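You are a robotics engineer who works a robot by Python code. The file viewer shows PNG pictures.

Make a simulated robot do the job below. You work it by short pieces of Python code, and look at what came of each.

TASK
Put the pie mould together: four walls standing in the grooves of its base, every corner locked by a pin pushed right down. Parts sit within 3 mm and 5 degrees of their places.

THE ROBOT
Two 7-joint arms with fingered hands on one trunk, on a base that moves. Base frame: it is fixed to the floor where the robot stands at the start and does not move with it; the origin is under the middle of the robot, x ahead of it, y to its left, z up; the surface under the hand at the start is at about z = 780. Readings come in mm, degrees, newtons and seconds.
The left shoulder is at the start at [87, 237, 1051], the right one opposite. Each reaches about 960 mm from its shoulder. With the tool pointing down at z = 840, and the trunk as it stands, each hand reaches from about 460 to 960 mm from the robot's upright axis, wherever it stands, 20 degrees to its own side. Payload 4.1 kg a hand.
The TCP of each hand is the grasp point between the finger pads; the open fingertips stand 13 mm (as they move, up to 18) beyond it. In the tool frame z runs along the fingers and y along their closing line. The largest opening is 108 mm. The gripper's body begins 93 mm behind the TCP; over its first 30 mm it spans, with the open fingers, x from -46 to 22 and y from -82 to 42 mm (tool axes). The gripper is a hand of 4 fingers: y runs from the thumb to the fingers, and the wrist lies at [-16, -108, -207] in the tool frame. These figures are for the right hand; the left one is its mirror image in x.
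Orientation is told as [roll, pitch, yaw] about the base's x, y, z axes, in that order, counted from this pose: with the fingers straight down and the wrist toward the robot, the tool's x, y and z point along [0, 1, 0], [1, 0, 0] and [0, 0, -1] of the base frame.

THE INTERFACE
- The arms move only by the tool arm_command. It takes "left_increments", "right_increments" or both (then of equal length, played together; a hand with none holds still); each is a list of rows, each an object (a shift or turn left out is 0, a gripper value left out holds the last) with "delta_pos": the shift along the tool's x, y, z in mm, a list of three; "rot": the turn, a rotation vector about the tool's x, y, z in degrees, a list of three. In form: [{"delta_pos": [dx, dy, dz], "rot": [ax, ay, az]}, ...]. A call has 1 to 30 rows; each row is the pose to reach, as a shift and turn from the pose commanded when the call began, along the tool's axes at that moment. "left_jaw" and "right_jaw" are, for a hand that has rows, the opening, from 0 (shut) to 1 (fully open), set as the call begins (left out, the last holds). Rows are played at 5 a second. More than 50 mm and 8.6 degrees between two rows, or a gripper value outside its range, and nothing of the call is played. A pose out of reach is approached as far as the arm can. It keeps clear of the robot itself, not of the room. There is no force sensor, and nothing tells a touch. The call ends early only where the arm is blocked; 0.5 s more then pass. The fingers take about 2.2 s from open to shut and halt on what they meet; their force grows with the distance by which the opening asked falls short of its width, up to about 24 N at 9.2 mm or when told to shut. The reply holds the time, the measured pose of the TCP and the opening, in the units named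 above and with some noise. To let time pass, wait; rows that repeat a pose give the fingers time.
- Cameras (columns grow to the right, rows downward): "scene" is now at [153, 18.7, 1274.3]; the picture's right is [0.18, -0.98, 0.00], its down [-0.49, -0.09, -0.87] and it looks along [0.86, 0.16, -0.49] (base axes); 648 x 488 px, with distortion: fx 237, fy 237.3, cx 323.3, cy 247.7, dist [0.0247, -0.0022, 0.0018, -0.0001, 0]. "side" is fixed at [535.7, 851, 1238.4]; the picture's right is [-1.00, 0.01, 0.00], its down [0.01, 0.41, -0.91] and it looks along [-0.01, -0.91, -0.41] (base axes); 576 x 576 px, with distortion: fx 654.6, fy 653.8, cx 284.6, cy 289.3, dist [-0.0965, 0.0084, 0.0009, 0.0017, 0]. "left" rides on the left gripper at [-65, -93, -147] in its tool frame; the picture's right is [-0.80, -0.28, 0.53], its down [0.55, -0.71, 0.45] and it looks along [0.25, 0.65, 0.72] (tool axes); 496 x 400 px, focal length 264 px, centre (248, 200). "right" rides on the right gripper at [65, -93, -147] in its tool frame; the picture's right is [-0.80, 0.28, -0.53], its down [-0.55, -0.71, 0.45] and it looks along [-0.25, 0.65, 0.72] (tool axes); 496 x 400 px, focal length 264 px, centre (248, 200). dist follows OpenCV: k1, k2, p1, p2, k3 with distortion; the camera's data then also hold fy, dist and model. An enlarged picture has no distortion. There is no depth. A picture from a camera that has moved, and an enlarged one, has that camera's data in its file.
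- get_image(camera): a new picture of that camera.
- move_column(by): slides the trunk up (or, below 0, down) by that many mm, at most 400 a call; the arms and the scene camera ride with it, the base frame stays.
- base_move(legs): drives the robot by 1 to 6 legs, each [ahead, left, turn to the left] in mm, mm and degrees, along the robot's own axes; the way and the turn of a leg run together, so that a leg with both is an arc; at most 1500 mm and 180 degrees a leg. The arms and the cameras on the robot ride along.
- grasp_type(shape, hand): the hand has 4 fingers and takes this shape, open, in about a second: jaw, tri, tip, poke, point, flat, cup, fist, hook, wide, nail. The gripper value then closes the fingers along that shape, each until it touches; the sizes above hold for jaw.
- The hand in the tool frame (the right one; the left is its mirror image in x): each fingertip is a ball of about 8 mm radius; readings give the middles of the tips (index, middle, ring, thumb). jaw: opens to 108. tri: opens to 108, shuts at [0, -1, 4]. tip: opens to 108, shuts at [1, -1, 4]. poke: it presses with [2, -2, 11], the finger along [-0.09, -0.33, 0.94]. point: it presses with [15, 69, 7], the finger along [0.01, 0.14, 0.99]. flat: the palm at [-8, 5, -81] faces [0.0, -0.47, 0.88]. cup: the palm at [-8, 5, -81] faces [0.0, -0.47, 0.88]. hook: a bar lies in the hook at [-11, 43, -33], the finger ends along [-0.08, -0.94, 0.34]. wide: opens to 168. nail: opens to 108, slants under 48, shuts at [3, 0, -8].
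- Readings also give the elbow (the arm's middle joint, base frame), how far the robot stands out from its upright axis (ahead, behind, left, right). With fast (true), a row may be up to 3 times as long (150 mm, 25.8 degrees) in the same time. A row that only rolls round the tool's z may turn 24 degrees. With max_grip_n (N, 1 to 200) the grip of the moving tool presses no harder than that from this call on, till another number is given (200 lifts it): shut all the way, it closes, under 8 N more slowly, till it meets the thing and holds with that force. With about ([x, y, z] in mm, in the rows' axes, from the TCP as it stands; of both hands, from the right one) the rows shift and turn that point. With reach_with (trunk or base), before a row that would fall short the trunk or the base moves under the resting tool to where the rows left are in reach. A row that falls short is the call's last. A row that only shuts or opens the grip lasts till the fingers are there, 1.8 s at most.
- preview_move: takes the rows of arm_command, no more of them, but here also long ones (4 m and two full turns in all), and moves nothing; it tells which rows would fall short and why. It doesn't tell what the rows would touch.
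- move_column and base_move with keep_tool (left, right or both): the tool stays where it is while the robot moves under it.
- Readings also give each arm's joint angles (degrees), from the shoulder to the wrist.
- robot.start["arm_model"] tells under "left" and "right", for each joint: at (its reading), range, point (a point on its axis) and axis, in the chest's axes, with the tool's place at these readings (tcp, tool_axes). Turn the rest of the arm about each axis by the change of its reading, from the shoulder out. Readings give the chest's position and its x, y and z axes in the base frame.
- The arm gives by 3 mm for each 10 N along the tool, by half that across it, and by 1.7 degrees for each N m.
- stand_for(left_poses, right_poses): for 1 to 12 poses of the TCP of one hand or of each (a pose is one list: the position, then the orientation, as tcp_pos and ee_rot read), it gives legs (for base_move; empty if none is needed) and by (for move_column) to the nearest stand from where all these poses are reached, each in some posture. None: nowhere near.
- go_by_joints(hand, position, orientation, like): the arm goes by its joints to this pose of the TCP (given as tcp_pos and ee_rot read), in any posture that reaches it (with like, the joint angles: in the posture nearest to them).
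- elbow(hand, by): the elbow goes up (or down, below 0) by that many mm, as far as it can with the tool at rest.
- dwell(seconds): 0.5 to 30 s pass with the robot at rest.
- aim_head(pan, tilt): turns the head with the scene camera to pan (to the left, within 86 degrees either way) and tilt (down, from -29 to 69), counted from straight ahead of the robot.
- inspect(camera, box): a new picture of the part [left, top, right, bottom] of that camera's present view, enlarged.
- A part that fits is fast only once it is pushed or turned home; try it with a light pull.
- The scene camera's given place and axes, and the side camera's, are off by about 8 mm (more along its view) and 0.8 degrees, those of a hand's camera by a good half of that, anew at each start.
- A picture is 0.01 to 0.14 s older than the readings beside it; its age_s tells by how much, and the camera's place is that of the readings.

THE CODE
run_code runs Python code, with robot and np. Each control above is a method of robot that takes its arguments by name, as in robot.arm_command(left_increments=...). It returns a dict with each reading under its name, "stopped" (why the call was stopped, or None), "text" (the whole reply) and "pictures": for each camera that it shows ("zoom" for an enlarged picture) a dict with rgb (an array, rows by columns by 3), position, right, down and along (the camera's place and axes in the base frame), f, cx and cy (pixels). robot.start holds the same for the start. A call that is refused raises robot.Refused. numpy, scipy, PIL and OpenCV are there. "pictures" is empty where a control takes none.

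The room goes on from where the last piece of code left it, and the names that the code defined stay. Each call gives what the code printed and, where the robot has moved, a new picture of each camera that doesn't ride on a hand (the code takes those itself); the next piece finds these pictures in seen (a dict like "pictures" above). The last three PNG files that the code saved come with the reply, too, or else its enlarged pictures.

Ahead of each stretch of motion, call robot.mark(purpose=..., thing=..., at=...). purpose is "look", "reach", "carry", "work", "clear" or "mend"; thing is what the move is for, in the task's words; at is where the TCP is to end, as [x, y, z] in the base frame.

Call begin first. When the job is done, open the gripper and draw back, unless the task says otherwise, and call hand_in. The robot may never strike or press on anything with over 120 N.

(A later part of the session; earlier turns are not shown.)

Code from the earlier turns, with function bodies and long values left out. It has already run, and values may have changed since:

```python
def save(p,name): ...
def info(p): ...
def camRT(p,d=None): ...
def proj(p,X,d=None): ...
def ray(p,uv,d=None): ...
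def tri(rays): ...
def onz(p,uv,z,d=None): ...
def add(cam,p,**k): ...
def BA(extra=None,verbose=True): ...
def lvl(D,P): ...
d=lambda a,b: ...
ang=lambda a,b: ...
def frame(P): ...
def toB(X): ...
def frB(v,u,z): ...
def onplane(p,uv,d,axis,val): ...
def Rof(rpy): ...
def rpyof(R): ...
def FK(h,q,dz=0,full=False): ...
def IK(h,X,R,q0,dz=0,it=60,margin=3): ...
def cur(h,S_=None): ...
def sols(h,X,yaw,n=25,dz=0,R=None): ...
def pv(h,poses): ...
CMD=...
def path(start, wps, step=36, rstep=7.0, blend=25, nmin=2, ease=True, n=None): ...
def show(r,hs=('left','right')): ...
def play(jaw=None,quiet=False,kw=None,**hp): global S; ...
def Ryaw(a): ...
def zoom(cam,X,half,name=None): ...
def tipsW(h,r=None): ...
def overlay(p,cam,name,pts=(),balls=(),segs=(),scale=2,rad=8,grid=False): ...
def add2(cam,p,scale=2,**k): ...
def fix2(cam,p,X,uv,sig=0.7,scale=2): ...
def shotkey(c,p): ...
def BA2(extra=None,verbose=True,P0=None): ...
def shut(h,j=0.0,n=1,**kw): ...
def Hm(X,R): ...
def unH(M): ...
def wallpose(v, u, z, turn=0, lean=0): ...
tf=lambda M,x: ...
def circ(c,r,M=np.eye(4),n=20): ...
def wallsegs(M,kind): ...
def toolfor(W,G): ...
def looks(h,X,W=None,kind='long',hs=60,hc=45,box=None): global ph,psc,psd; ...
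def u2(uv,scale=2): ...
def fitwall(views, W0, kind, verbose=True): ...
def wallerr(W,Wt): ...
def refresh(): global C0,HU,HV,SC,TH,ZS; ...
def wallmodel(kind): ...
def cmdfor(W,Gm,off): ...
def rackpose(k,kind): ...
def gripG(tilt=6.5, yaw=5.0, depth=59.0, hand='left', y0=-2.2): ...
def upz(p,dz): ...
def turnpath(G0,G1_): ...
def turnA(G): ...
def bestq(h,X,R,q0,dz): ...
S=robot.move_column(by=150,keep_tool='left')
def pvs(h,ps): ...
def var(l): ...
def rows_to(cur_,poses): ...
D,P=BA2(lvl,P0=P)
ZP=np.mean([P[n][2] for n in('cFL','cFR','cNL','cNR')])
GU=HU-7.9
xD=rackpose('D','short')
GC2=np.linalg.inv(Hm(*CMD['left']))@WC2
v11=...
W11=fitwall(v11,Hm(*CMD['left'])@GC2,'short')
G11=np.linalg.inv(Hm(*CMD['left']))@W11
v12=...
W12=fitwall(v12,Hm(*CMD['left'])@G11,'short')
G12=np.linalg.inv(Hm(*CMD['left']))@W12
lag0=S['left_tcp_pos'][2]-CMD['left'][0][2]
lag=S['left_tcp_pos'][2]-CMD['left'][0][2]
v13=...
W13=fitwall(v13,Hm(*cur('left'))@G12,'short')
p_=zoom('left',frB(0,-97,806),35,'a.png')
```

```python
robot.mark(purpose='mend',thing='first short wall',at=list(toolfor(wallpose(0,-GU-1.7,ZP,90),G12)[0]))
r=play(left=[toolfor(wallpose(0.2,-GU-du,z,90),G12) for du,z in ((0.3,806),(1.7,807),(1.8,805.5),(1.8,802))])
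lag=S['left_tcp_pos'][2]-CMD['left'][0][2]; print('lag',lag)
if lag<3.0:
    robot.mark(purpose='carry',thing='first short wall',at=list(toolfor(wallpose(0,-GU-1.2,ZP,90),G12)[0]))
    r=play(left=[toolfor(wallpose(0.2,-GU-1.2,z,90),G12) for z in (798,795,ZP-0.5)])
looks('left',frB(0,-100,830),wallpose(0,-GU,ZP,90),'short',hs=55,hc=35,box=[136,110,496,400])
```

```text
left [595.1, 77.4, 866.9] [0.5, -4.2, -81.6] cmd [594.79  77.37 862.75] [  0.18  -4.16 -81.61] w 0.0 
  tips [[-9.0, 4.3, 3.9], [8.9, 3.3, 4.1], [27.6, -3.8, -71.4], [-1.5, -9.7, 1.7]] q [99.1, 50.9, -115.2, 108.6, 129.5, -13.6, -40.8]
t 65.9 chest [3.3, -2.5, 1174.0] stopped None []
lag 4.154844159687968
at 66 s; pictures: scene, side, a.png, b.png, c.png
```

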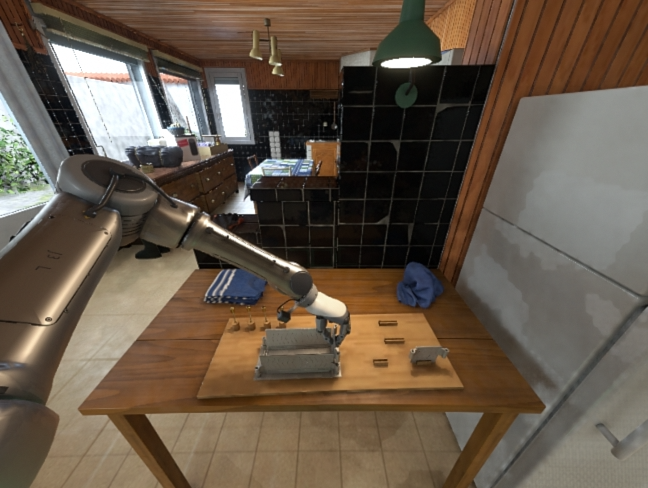

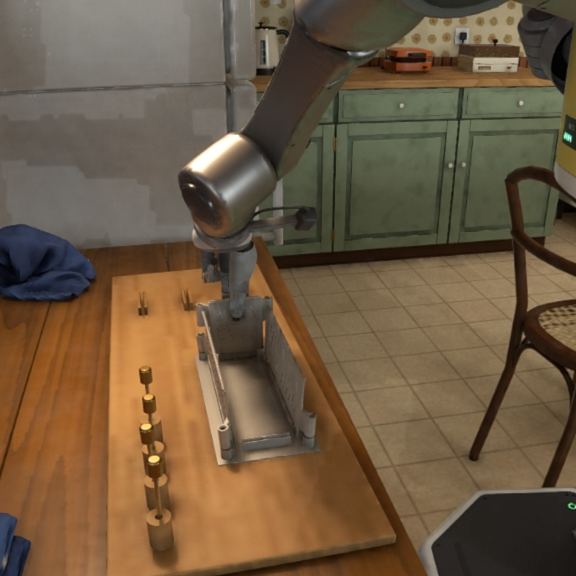

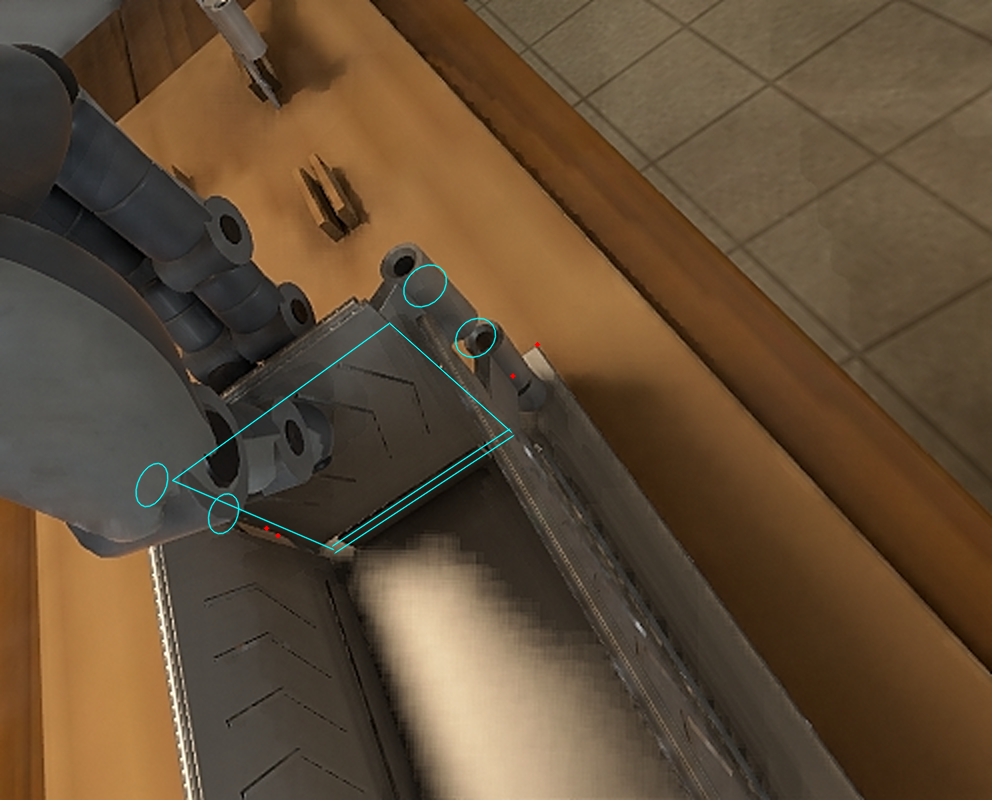

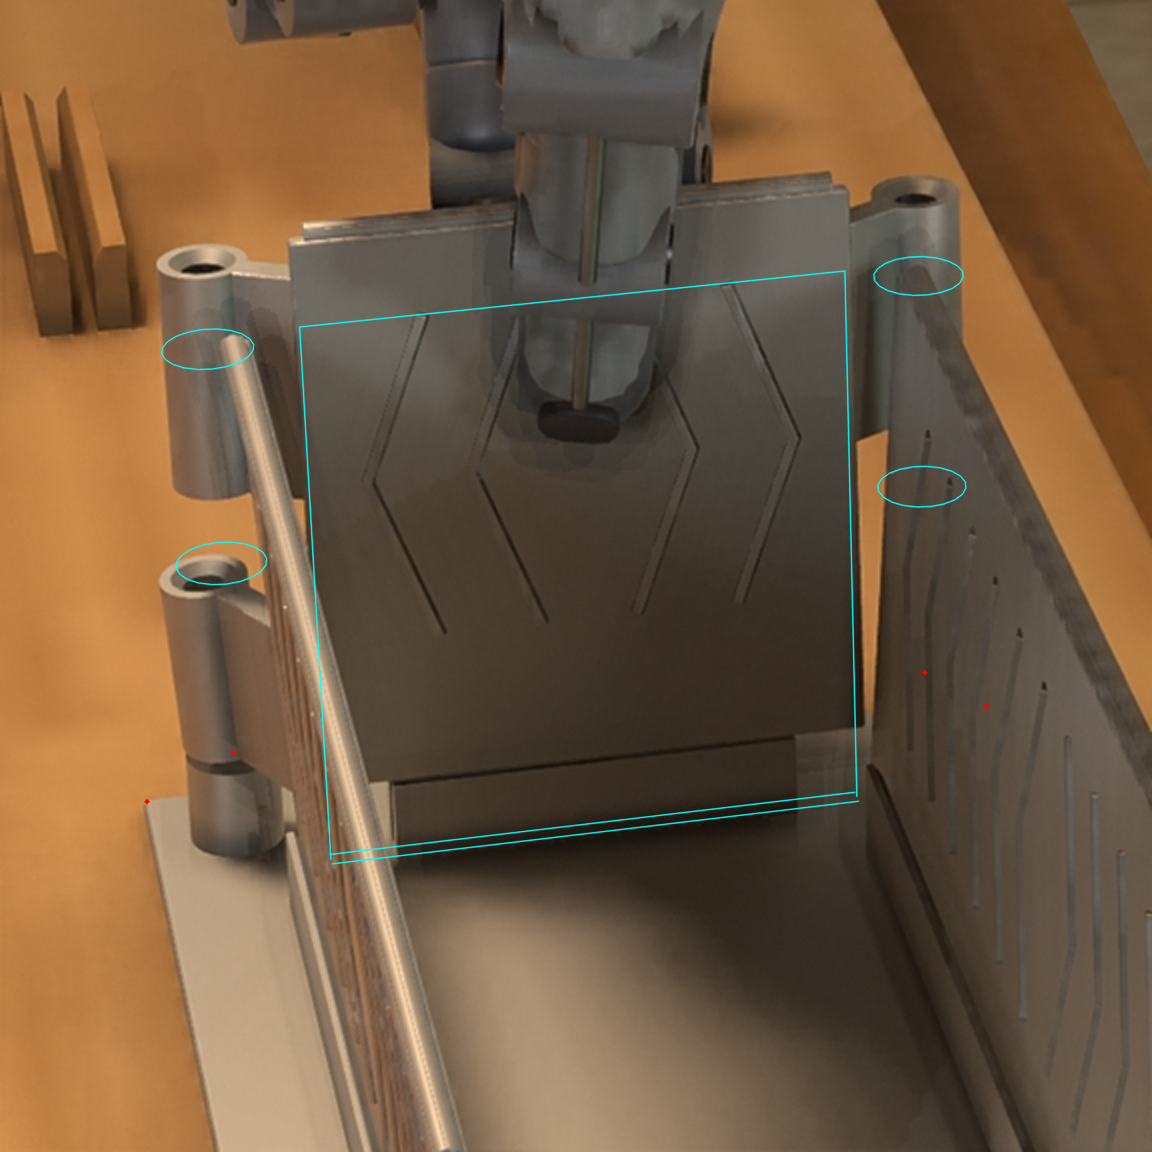

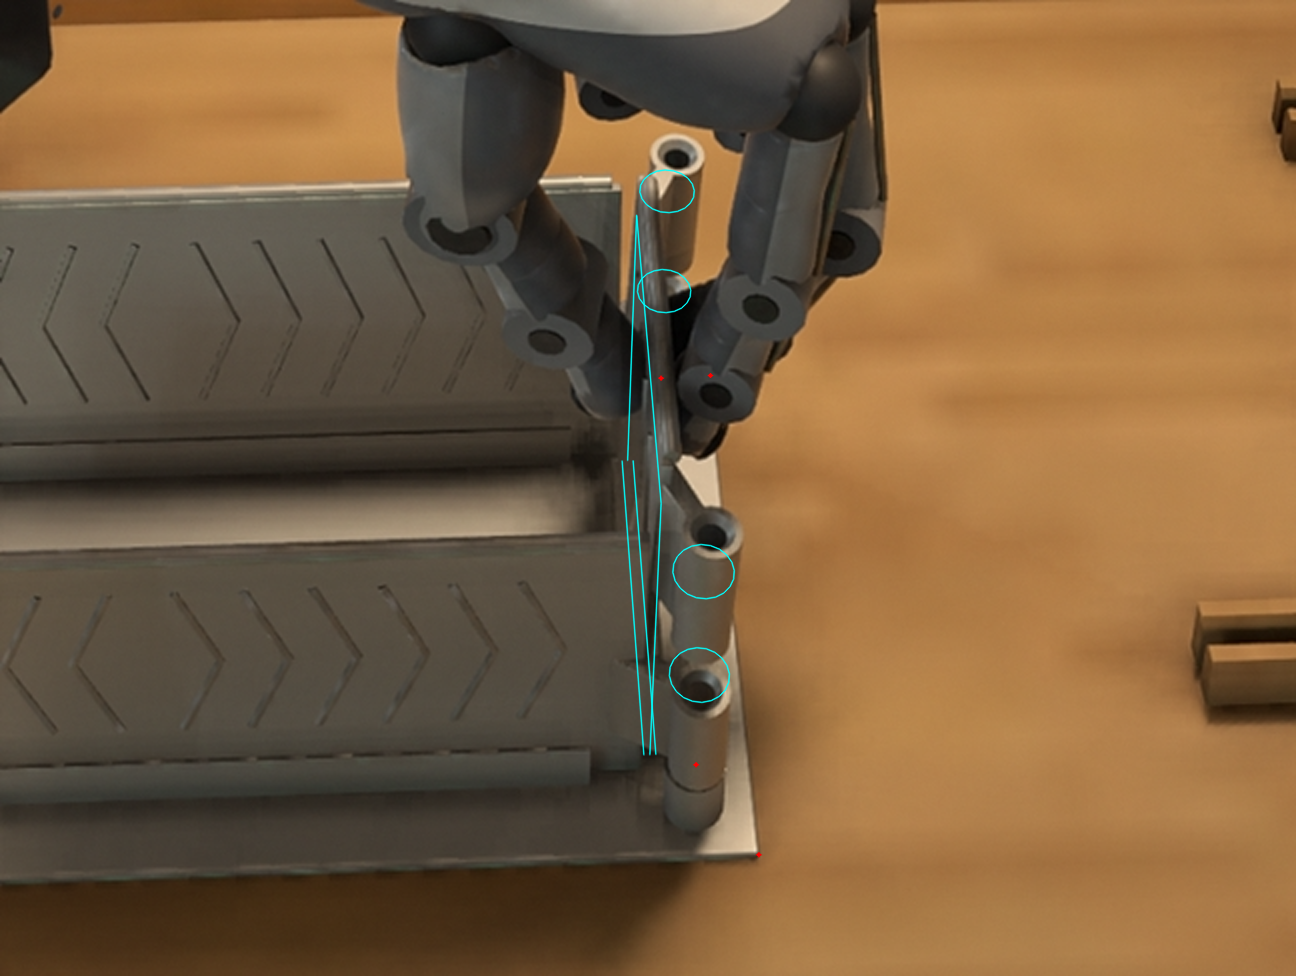

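```python
for nm,uv in dict(biL=(863,725),mid=(600,754),far=(370,780)).items(): print(nm,toB(onz(psd,u2(uv),805.8,D['side'])))
p_=zoom('left',frB(24,-97,806),20); overlay(p_,'left','a.png')
p2=zoom('side',frB(0,-97,806),35); overlay(p2,'side','b.png')
p3=zoom('side',frB(25,97,803),30); overlay(p3,'side','c.png')
```

```text
biL [-34.86 -94.75 805.8 ]
mid [ -0.66 -95.17 805.8 ]
far [ 28.85 -95.37 805.8 ]
at 66 s; pictures: a.png, b.png, c.png
```

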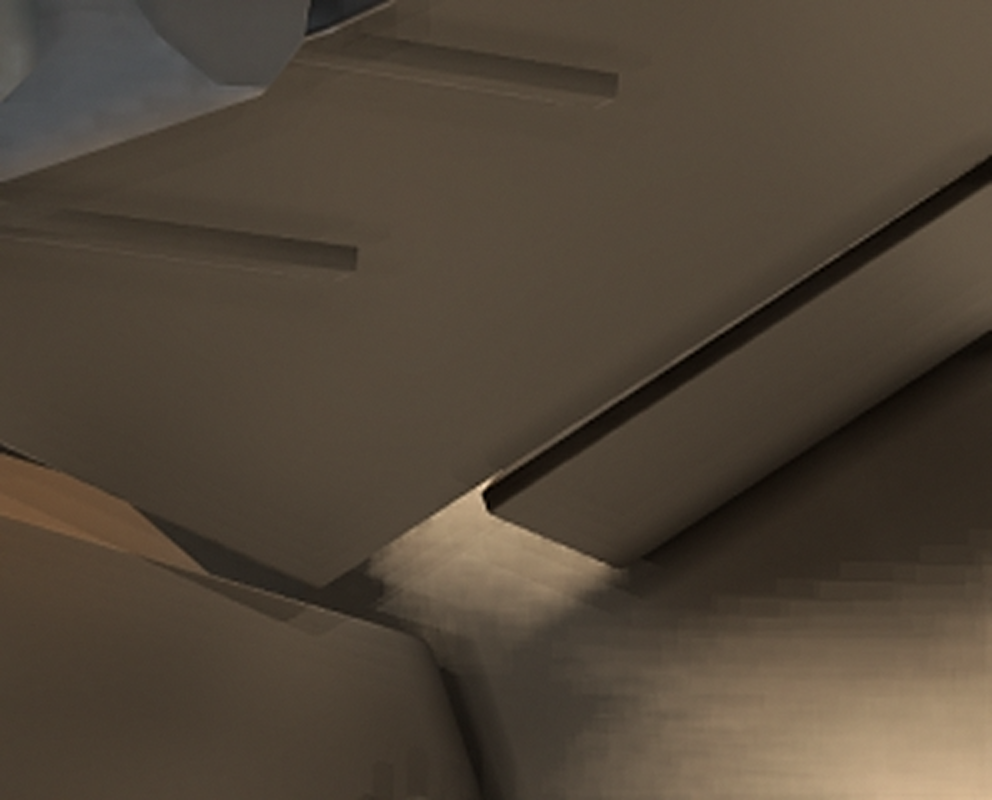

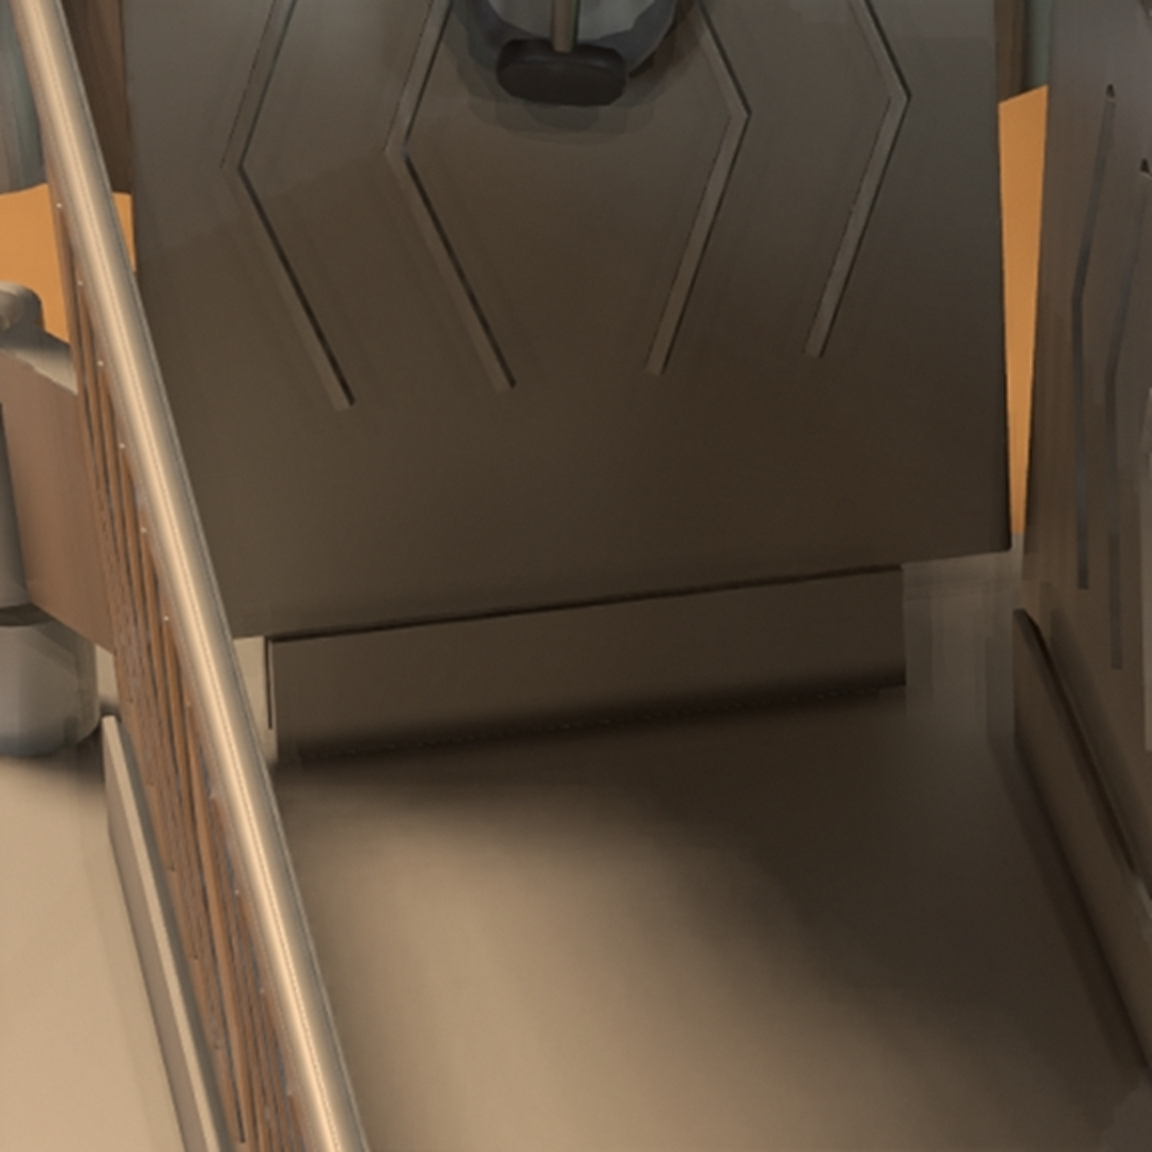

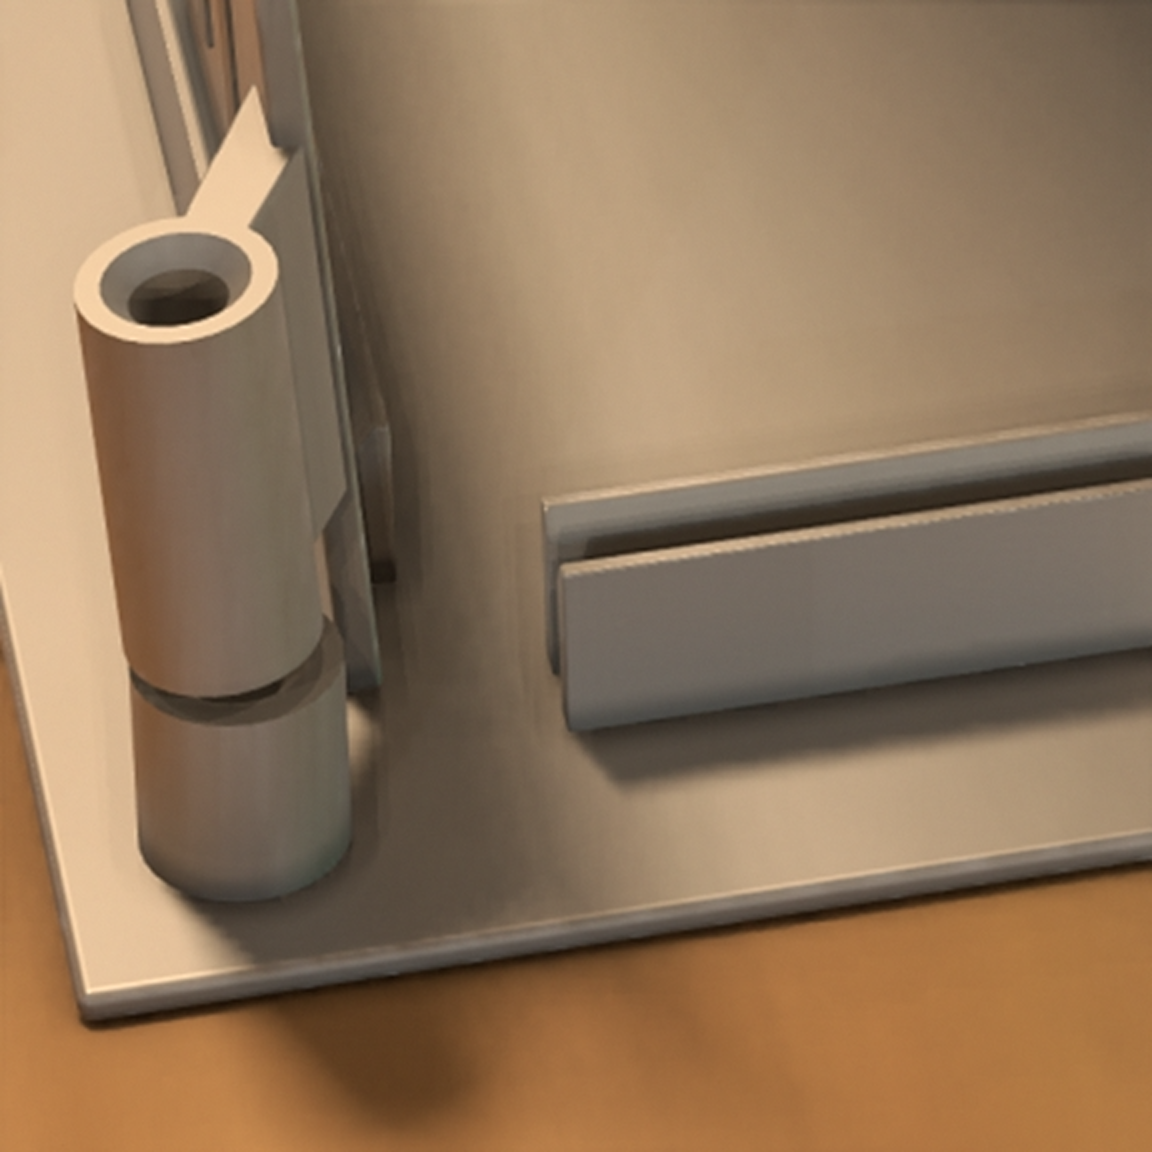

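```python
Wnow=wallpose(0.0,-96.0,805.8,90-0.5,2.3)
G14=np.linalg.inv(Hm(np.array(S['left_tcp_pos'])-[-0.3,-0.6,1.3],CMD['left'][1]))@Wnow
ps=[toolfor(wallpose(0,-96.0,807.5,89.5,2.3),G14),toolfor(wallpose(0,-96.8,808.3,89.8,1.2),G14),toolfor(wallpose(0,-97.6,808,90,0.3),G14),toolfor(wallpose(0,-97.6,806.5,90,0.3),G14),toolfor(wallpose(0,-97.6,804.5,90,0.3),G14),toolfor(wallpose(0,-97.6,802,90,0.3),G14)]
r=play(left=ps)
lag=S['left_tcp_pos'][2]-CMD['left'][0][2]; print('lag',lag)
if lag<3.0:
    robot.mark(purpose='carry',thing='first short wall',at=list(toolfor(wallpose(0,-GU,ZP,90),G14)[0]))
    r=play(left=[toolfor(wallpose(0,-97.3,z,90),G14) for z in (798,795,ZP-0.5)])
looks('left',frB(0,-100,830),wallpose(0,-GU,ZP,90),'short',hs=55,hc=35,box=[136,110,496,400])
```

```text
left [595.0, 78.2, 863.6] [0.5, -6.2, -81.1] cmd [595.33  78.49 861.92] [  0.3   -6.16 -81.12] w 0.0 
  tips [[-9.0, 4.3, 3.9], [8.9, 3.3, 4.1], [27.6, -3.8, -71.4], [-1.5, -9.7, 1.7]] q [96.5, 52.3, -112.9, 108.7, 129.2, -13.3, -42.0]
t 67.6 chest [4.7, -1.7, 1175.5] stopped None []
lag 1.6765355926498842
left [593.5, 79.7, 855.6] [0.4, -6.2, -81.2] cmd [595.2   79.09 853.39] [  0.32  -6.46 -81.12] w 0.4 
  tips [[-9.0, 4.3, 3.9], [8.9, 3.3, 4.1], [27.6, -3.8, -71.4], [-1.5, -9.7, 1.7]] q [95.7, 52.0, -112.9, 108.4, 128.7, -12.9, -42.1]
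t 68.7 chest [4.3, -1.8, 1175.6] stopped None []
at 69 s; pictures: scene, side, a.png, b.png, c.png
```

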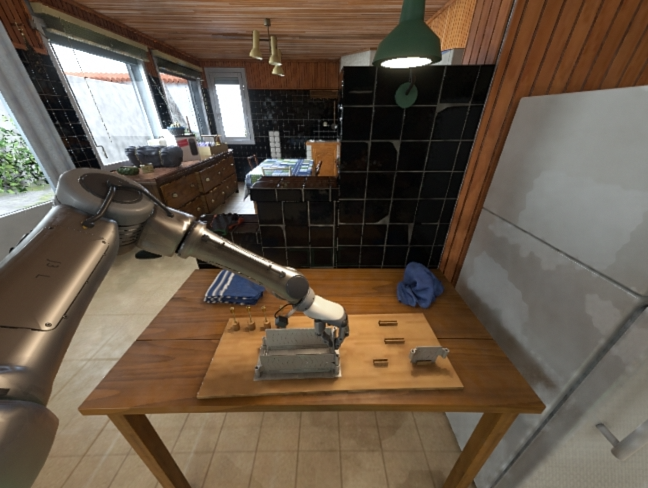

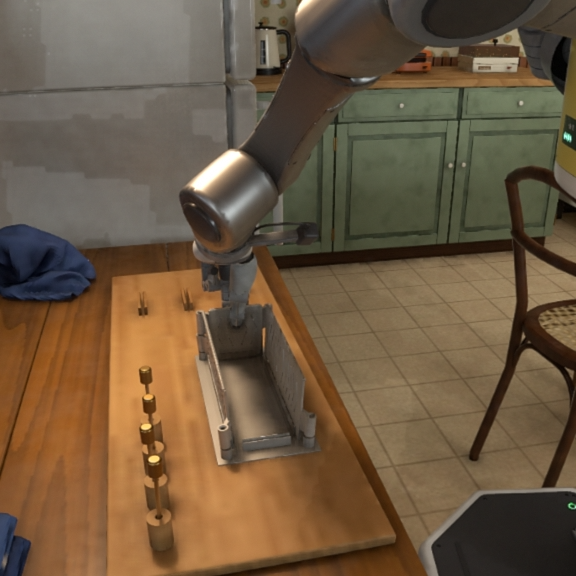

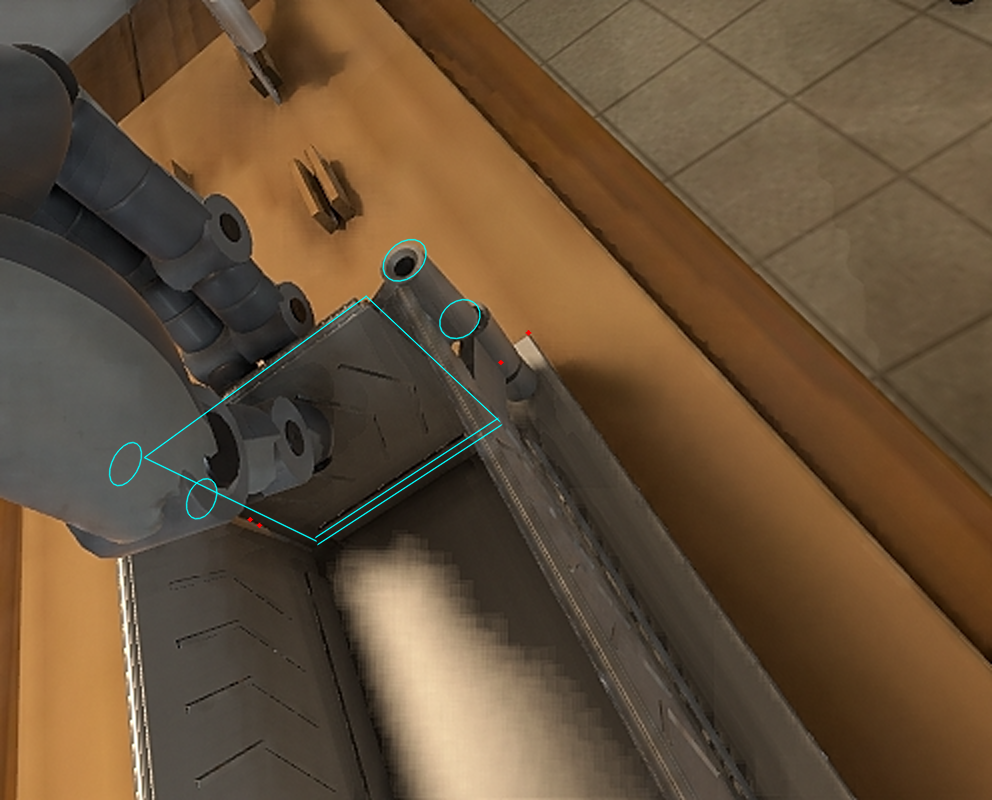

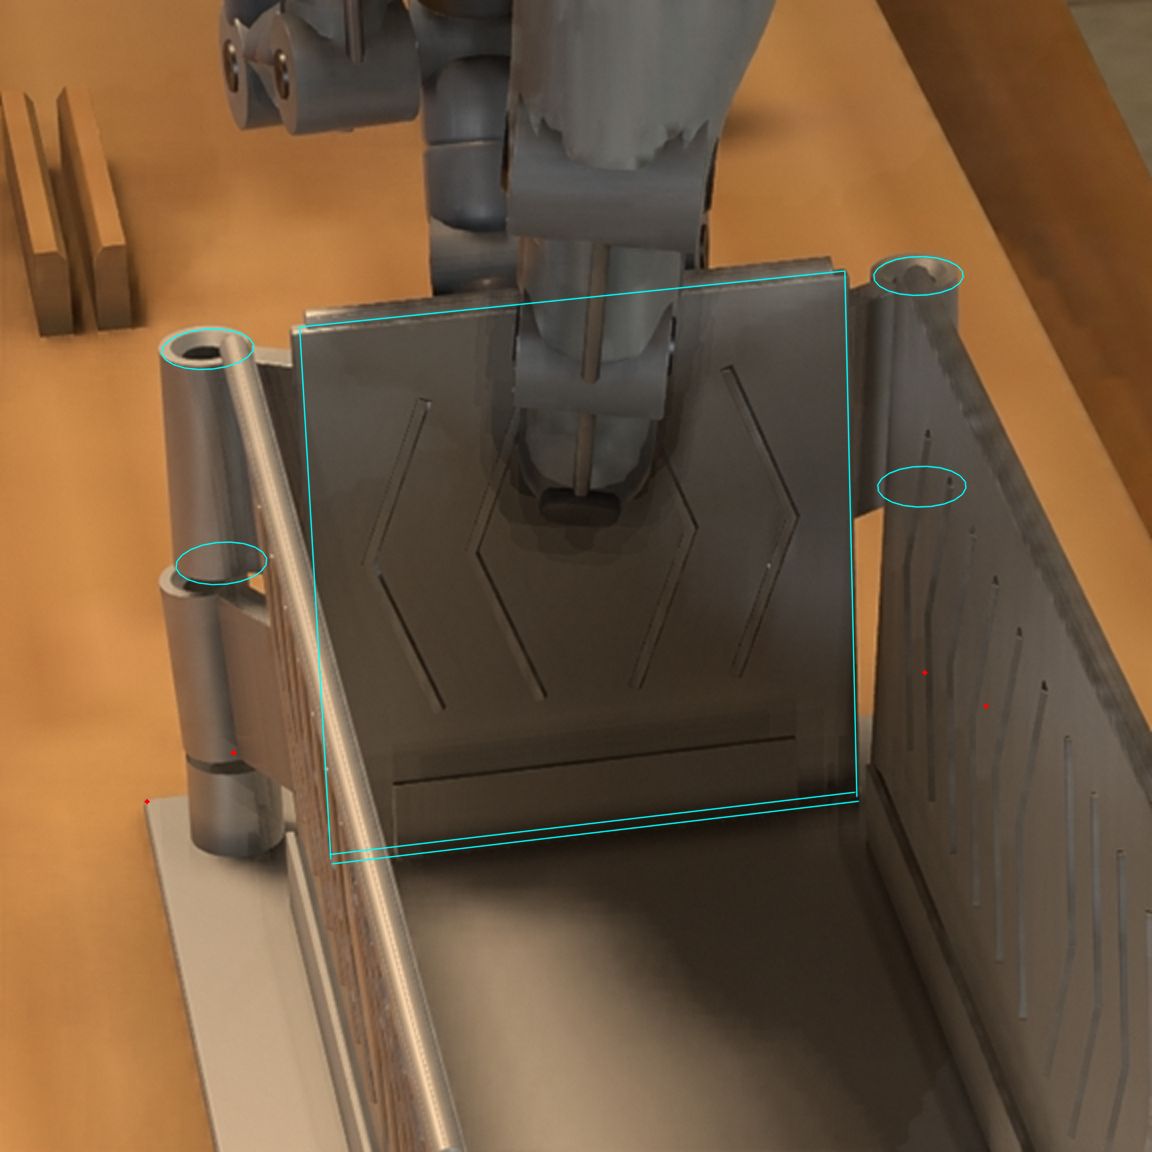

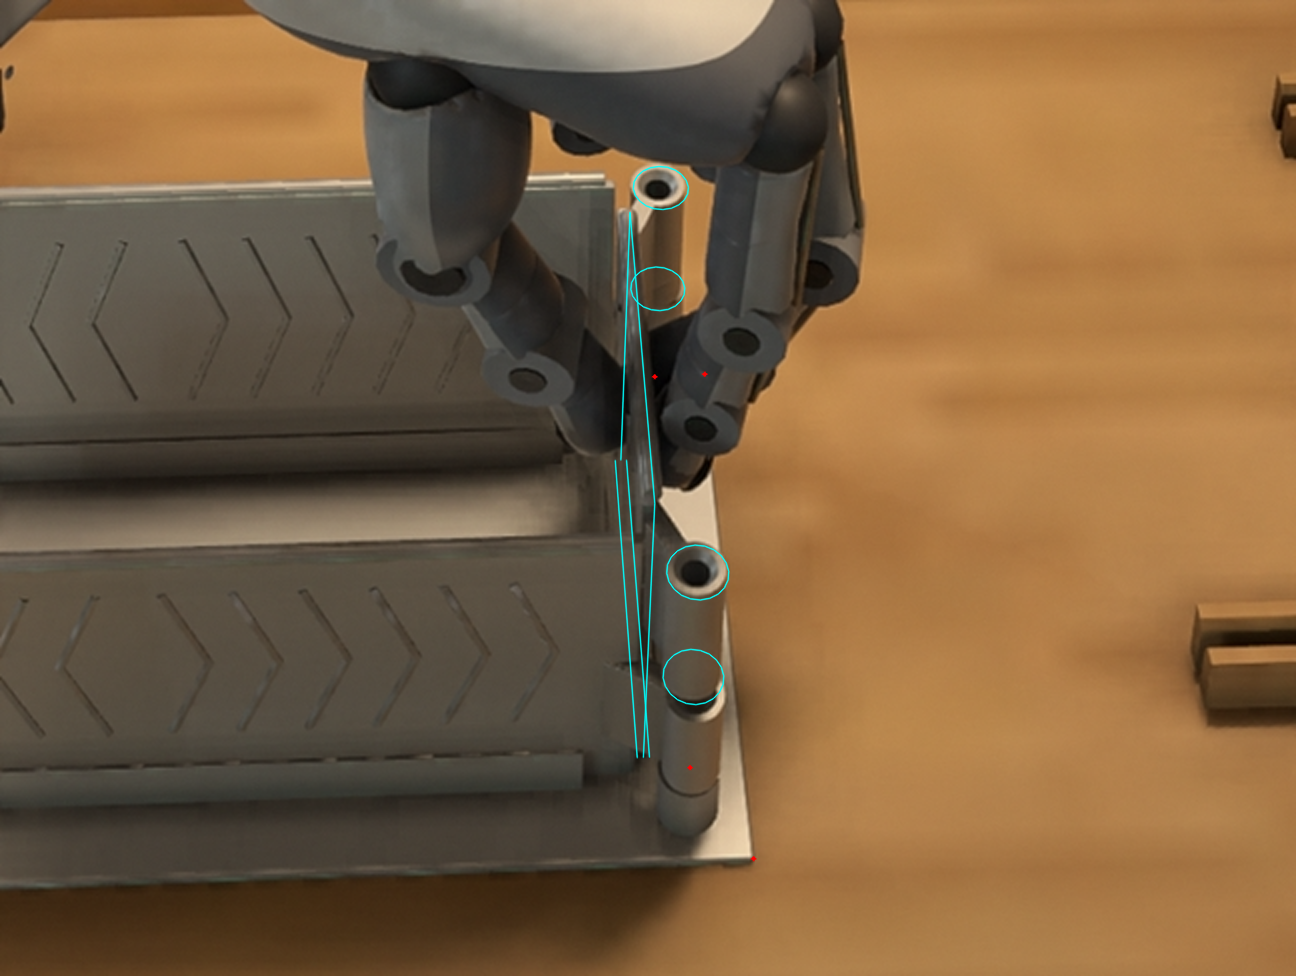

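```python
WD=wallpose(xD[0],xD[1],xD[2],xD[3],4.3)
GD=gripG(6.5,1.5,y0=-2.5); gD=toolfor(WD,GD); gD=(gD[0]-[-0.5,-0.6,1.5],gD[1]); print(gD[0],rpyof(gD[1]))
u0=upz(CMD['left'],52)
ps=path(CMD['left'],[u0,upz(gD,62),gD],step=34,rstep=7.5,blend=20)
print(len(ps),pvs('left',ps))
robot.mark(purpose='clear',thing='first short wall',at=list(u0[0]))
r=shut('left',0.27)
robot.mark(purpose='reach',thing='second short wall',at=list(gD[0]))
r=play(left=ps); print(r['left_elbow'])
looks('left',frB(-20,-350,845),WD,'short',hs=55,hc=35,box=[136,110,496,400])
overlay(psd,'side','b.png',[],tipsW('left'),wallsegs(WD,'short'))
```

```text
[ 625.75 -169.94  854.43] [  0.29 -10.8   10.63]
18 every row is in reach
left [594.4, 80.1, 855.4] [0.4, -6.2, -81.2] cmd [595.2   79.09 853.39] [  0.32  -6.46 -81.12] w 31.8 
  tips [[-9.5, 23.1, 4.1], [9.0, 21.7, 4.5], [27.2, -6.9, -60.3], [0.9, -23.3, 3.3]] q [95.6, 52.0, -113.0, 108.4, 128.6, -12.8, -42.1]
t 70.4 chest [4.5, -1.7, 1175.5] stopped None []
left [624.3, -171.6, 855.4] [0.4, -11.1, 10.4] cmd [ 625.75 -169.94  854.43] [  0.29 -10.8   10.63] w 31.8 
  tips [[-9.5, 23.1, 4.1], [9.0, 21.7, 4.5], [26.8, -8.2, -60.2], [0.9, -23.3, 3.3]] q [74.6, 5.4, -86.4, 87.4, 26.9, -96.2, 110.6]
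t 75.0 chest [2.6, -2.9, 1175.6] stopped None []
[446.9, 158.2, 1068.0]
at 75 s; pictures: scene, side, a.png, c.png, b.png
```

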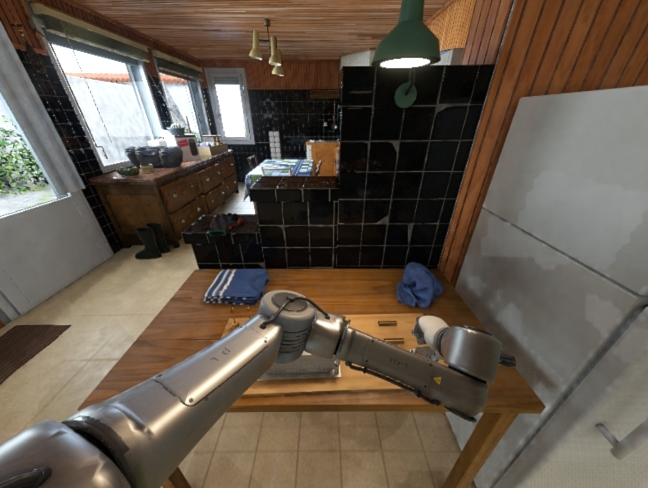

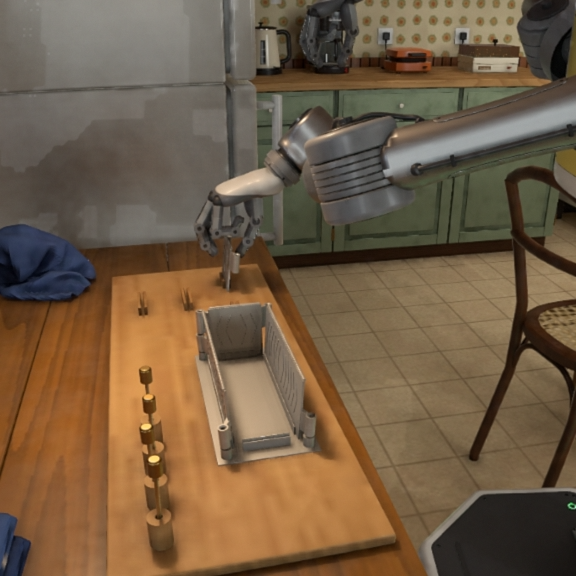

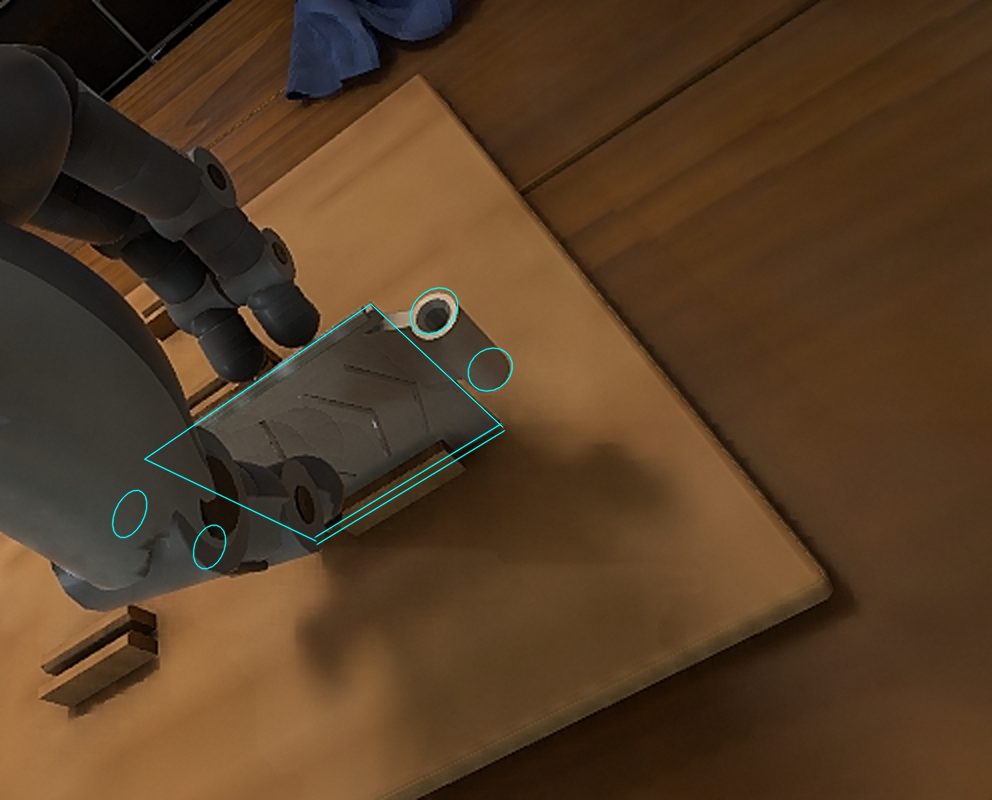

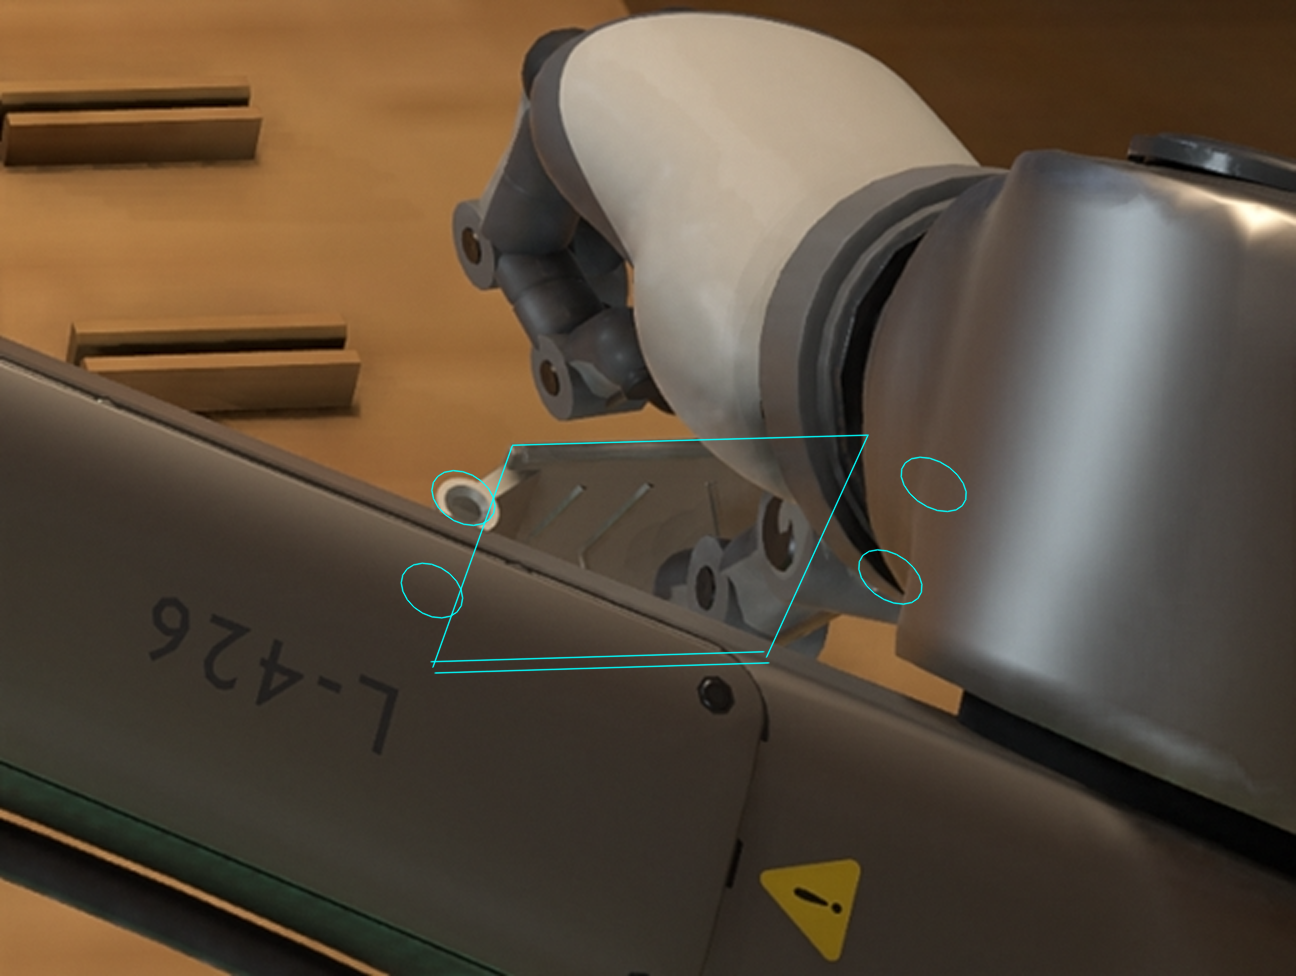

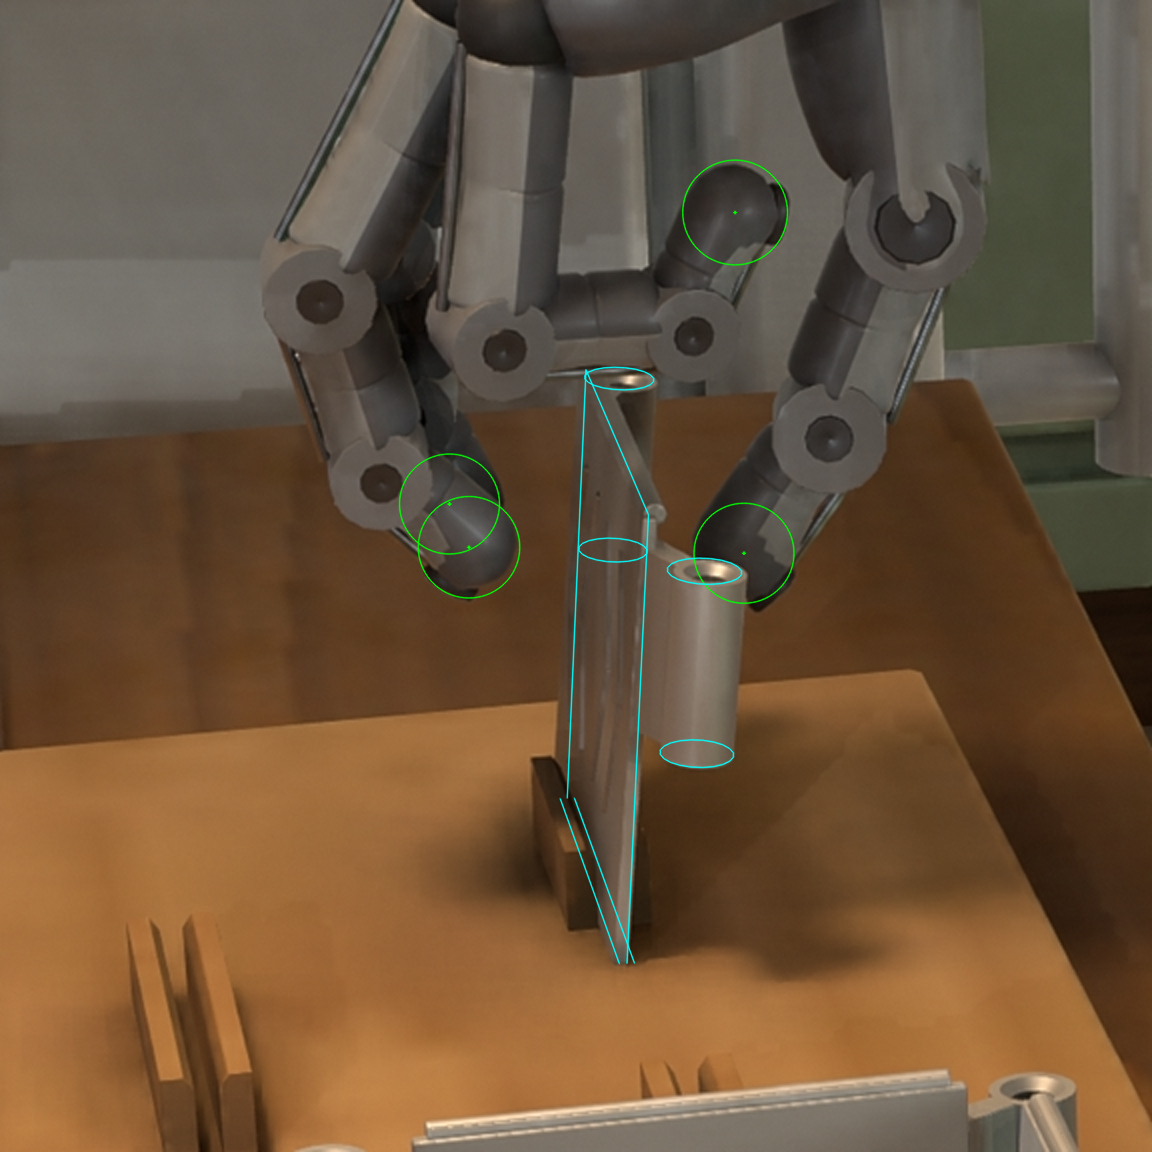

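```python
r=shut('left',0.0,max_grip_n=12)
WD2=wallpose(xD[0],xD[1],xD[2],xD[3],4.6)
GD2=np.linalg.inv(Hm(*CMD['left']))@WD2
robot.mark(purpose='carry',thing='second short wall',at=list(toolfor(wallpose(0,GU,ZP,-90),GD2)[0]))
lift=[toolfor(wallpose(xD[0],xD[1],z,xD[3],4.6),GD2) for z in (797,805,817)]
ps=lift+path(lift[-1],[toolfor(wallpose(*a),GD2) for a in [(xD[0],xD[1]+8,845,-3,3),(-8,-210,895,-30),(0,60,895,-85),(0,122,892,-90),(0,120,850,-90),(0,114,816,-90)]],step=34,rstep=7,blend=18)
print(len(ps),pvs('left',ps))
r=play(left=ps); print(r['left_elbow'])
looks('left',frB(0,110,840),Hm(*CMD['left'])@GD2,'short',hs=65,hc=35,box=[136,110,496,400])
```

```text
left [624.5, -171.3, 855.2] [0.2, -11.0, 10.5] cmd [ 625.75 -169.94  854.43] [  0.29 -10.8   10.63] w 0.3 
  tips [[-9.8, 3.3, 4.3], [10.3, 4.7, 3.2], [26.7, -7.3, -62.1], [-1.4, -10.0, 2.5]] q [74.6, 5.4, -86.4, 87.5, 26.9, -96.1, 110.6]
t 77.1 chest [2.7, -2.8, 1175.6] stopped None []
22 every row is in reach
left [549.3, 284.4, 878.3] [0.4, -6.0, -79.0] cmd [549.96 284.75 877.2 ] [  0.16  -6.2  -79.22] w 0.3 
  tips [[-9.2, 4.4, 4.1], [8.9, 3.9, 4.4], [26.9, -4.6, -70.4], [-1.4, -10.0, 2.5]] q [64.7, 81.4, -77.9, 113.6, 122.8, -38.8, -54.0]
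t 82.8 chest [4.0, -0.1, 1177.8] stopped None []
[266.3, 575.4, 1213.7]
at 83 s; pictures: scene, side, a.png, b.png, c.png
```

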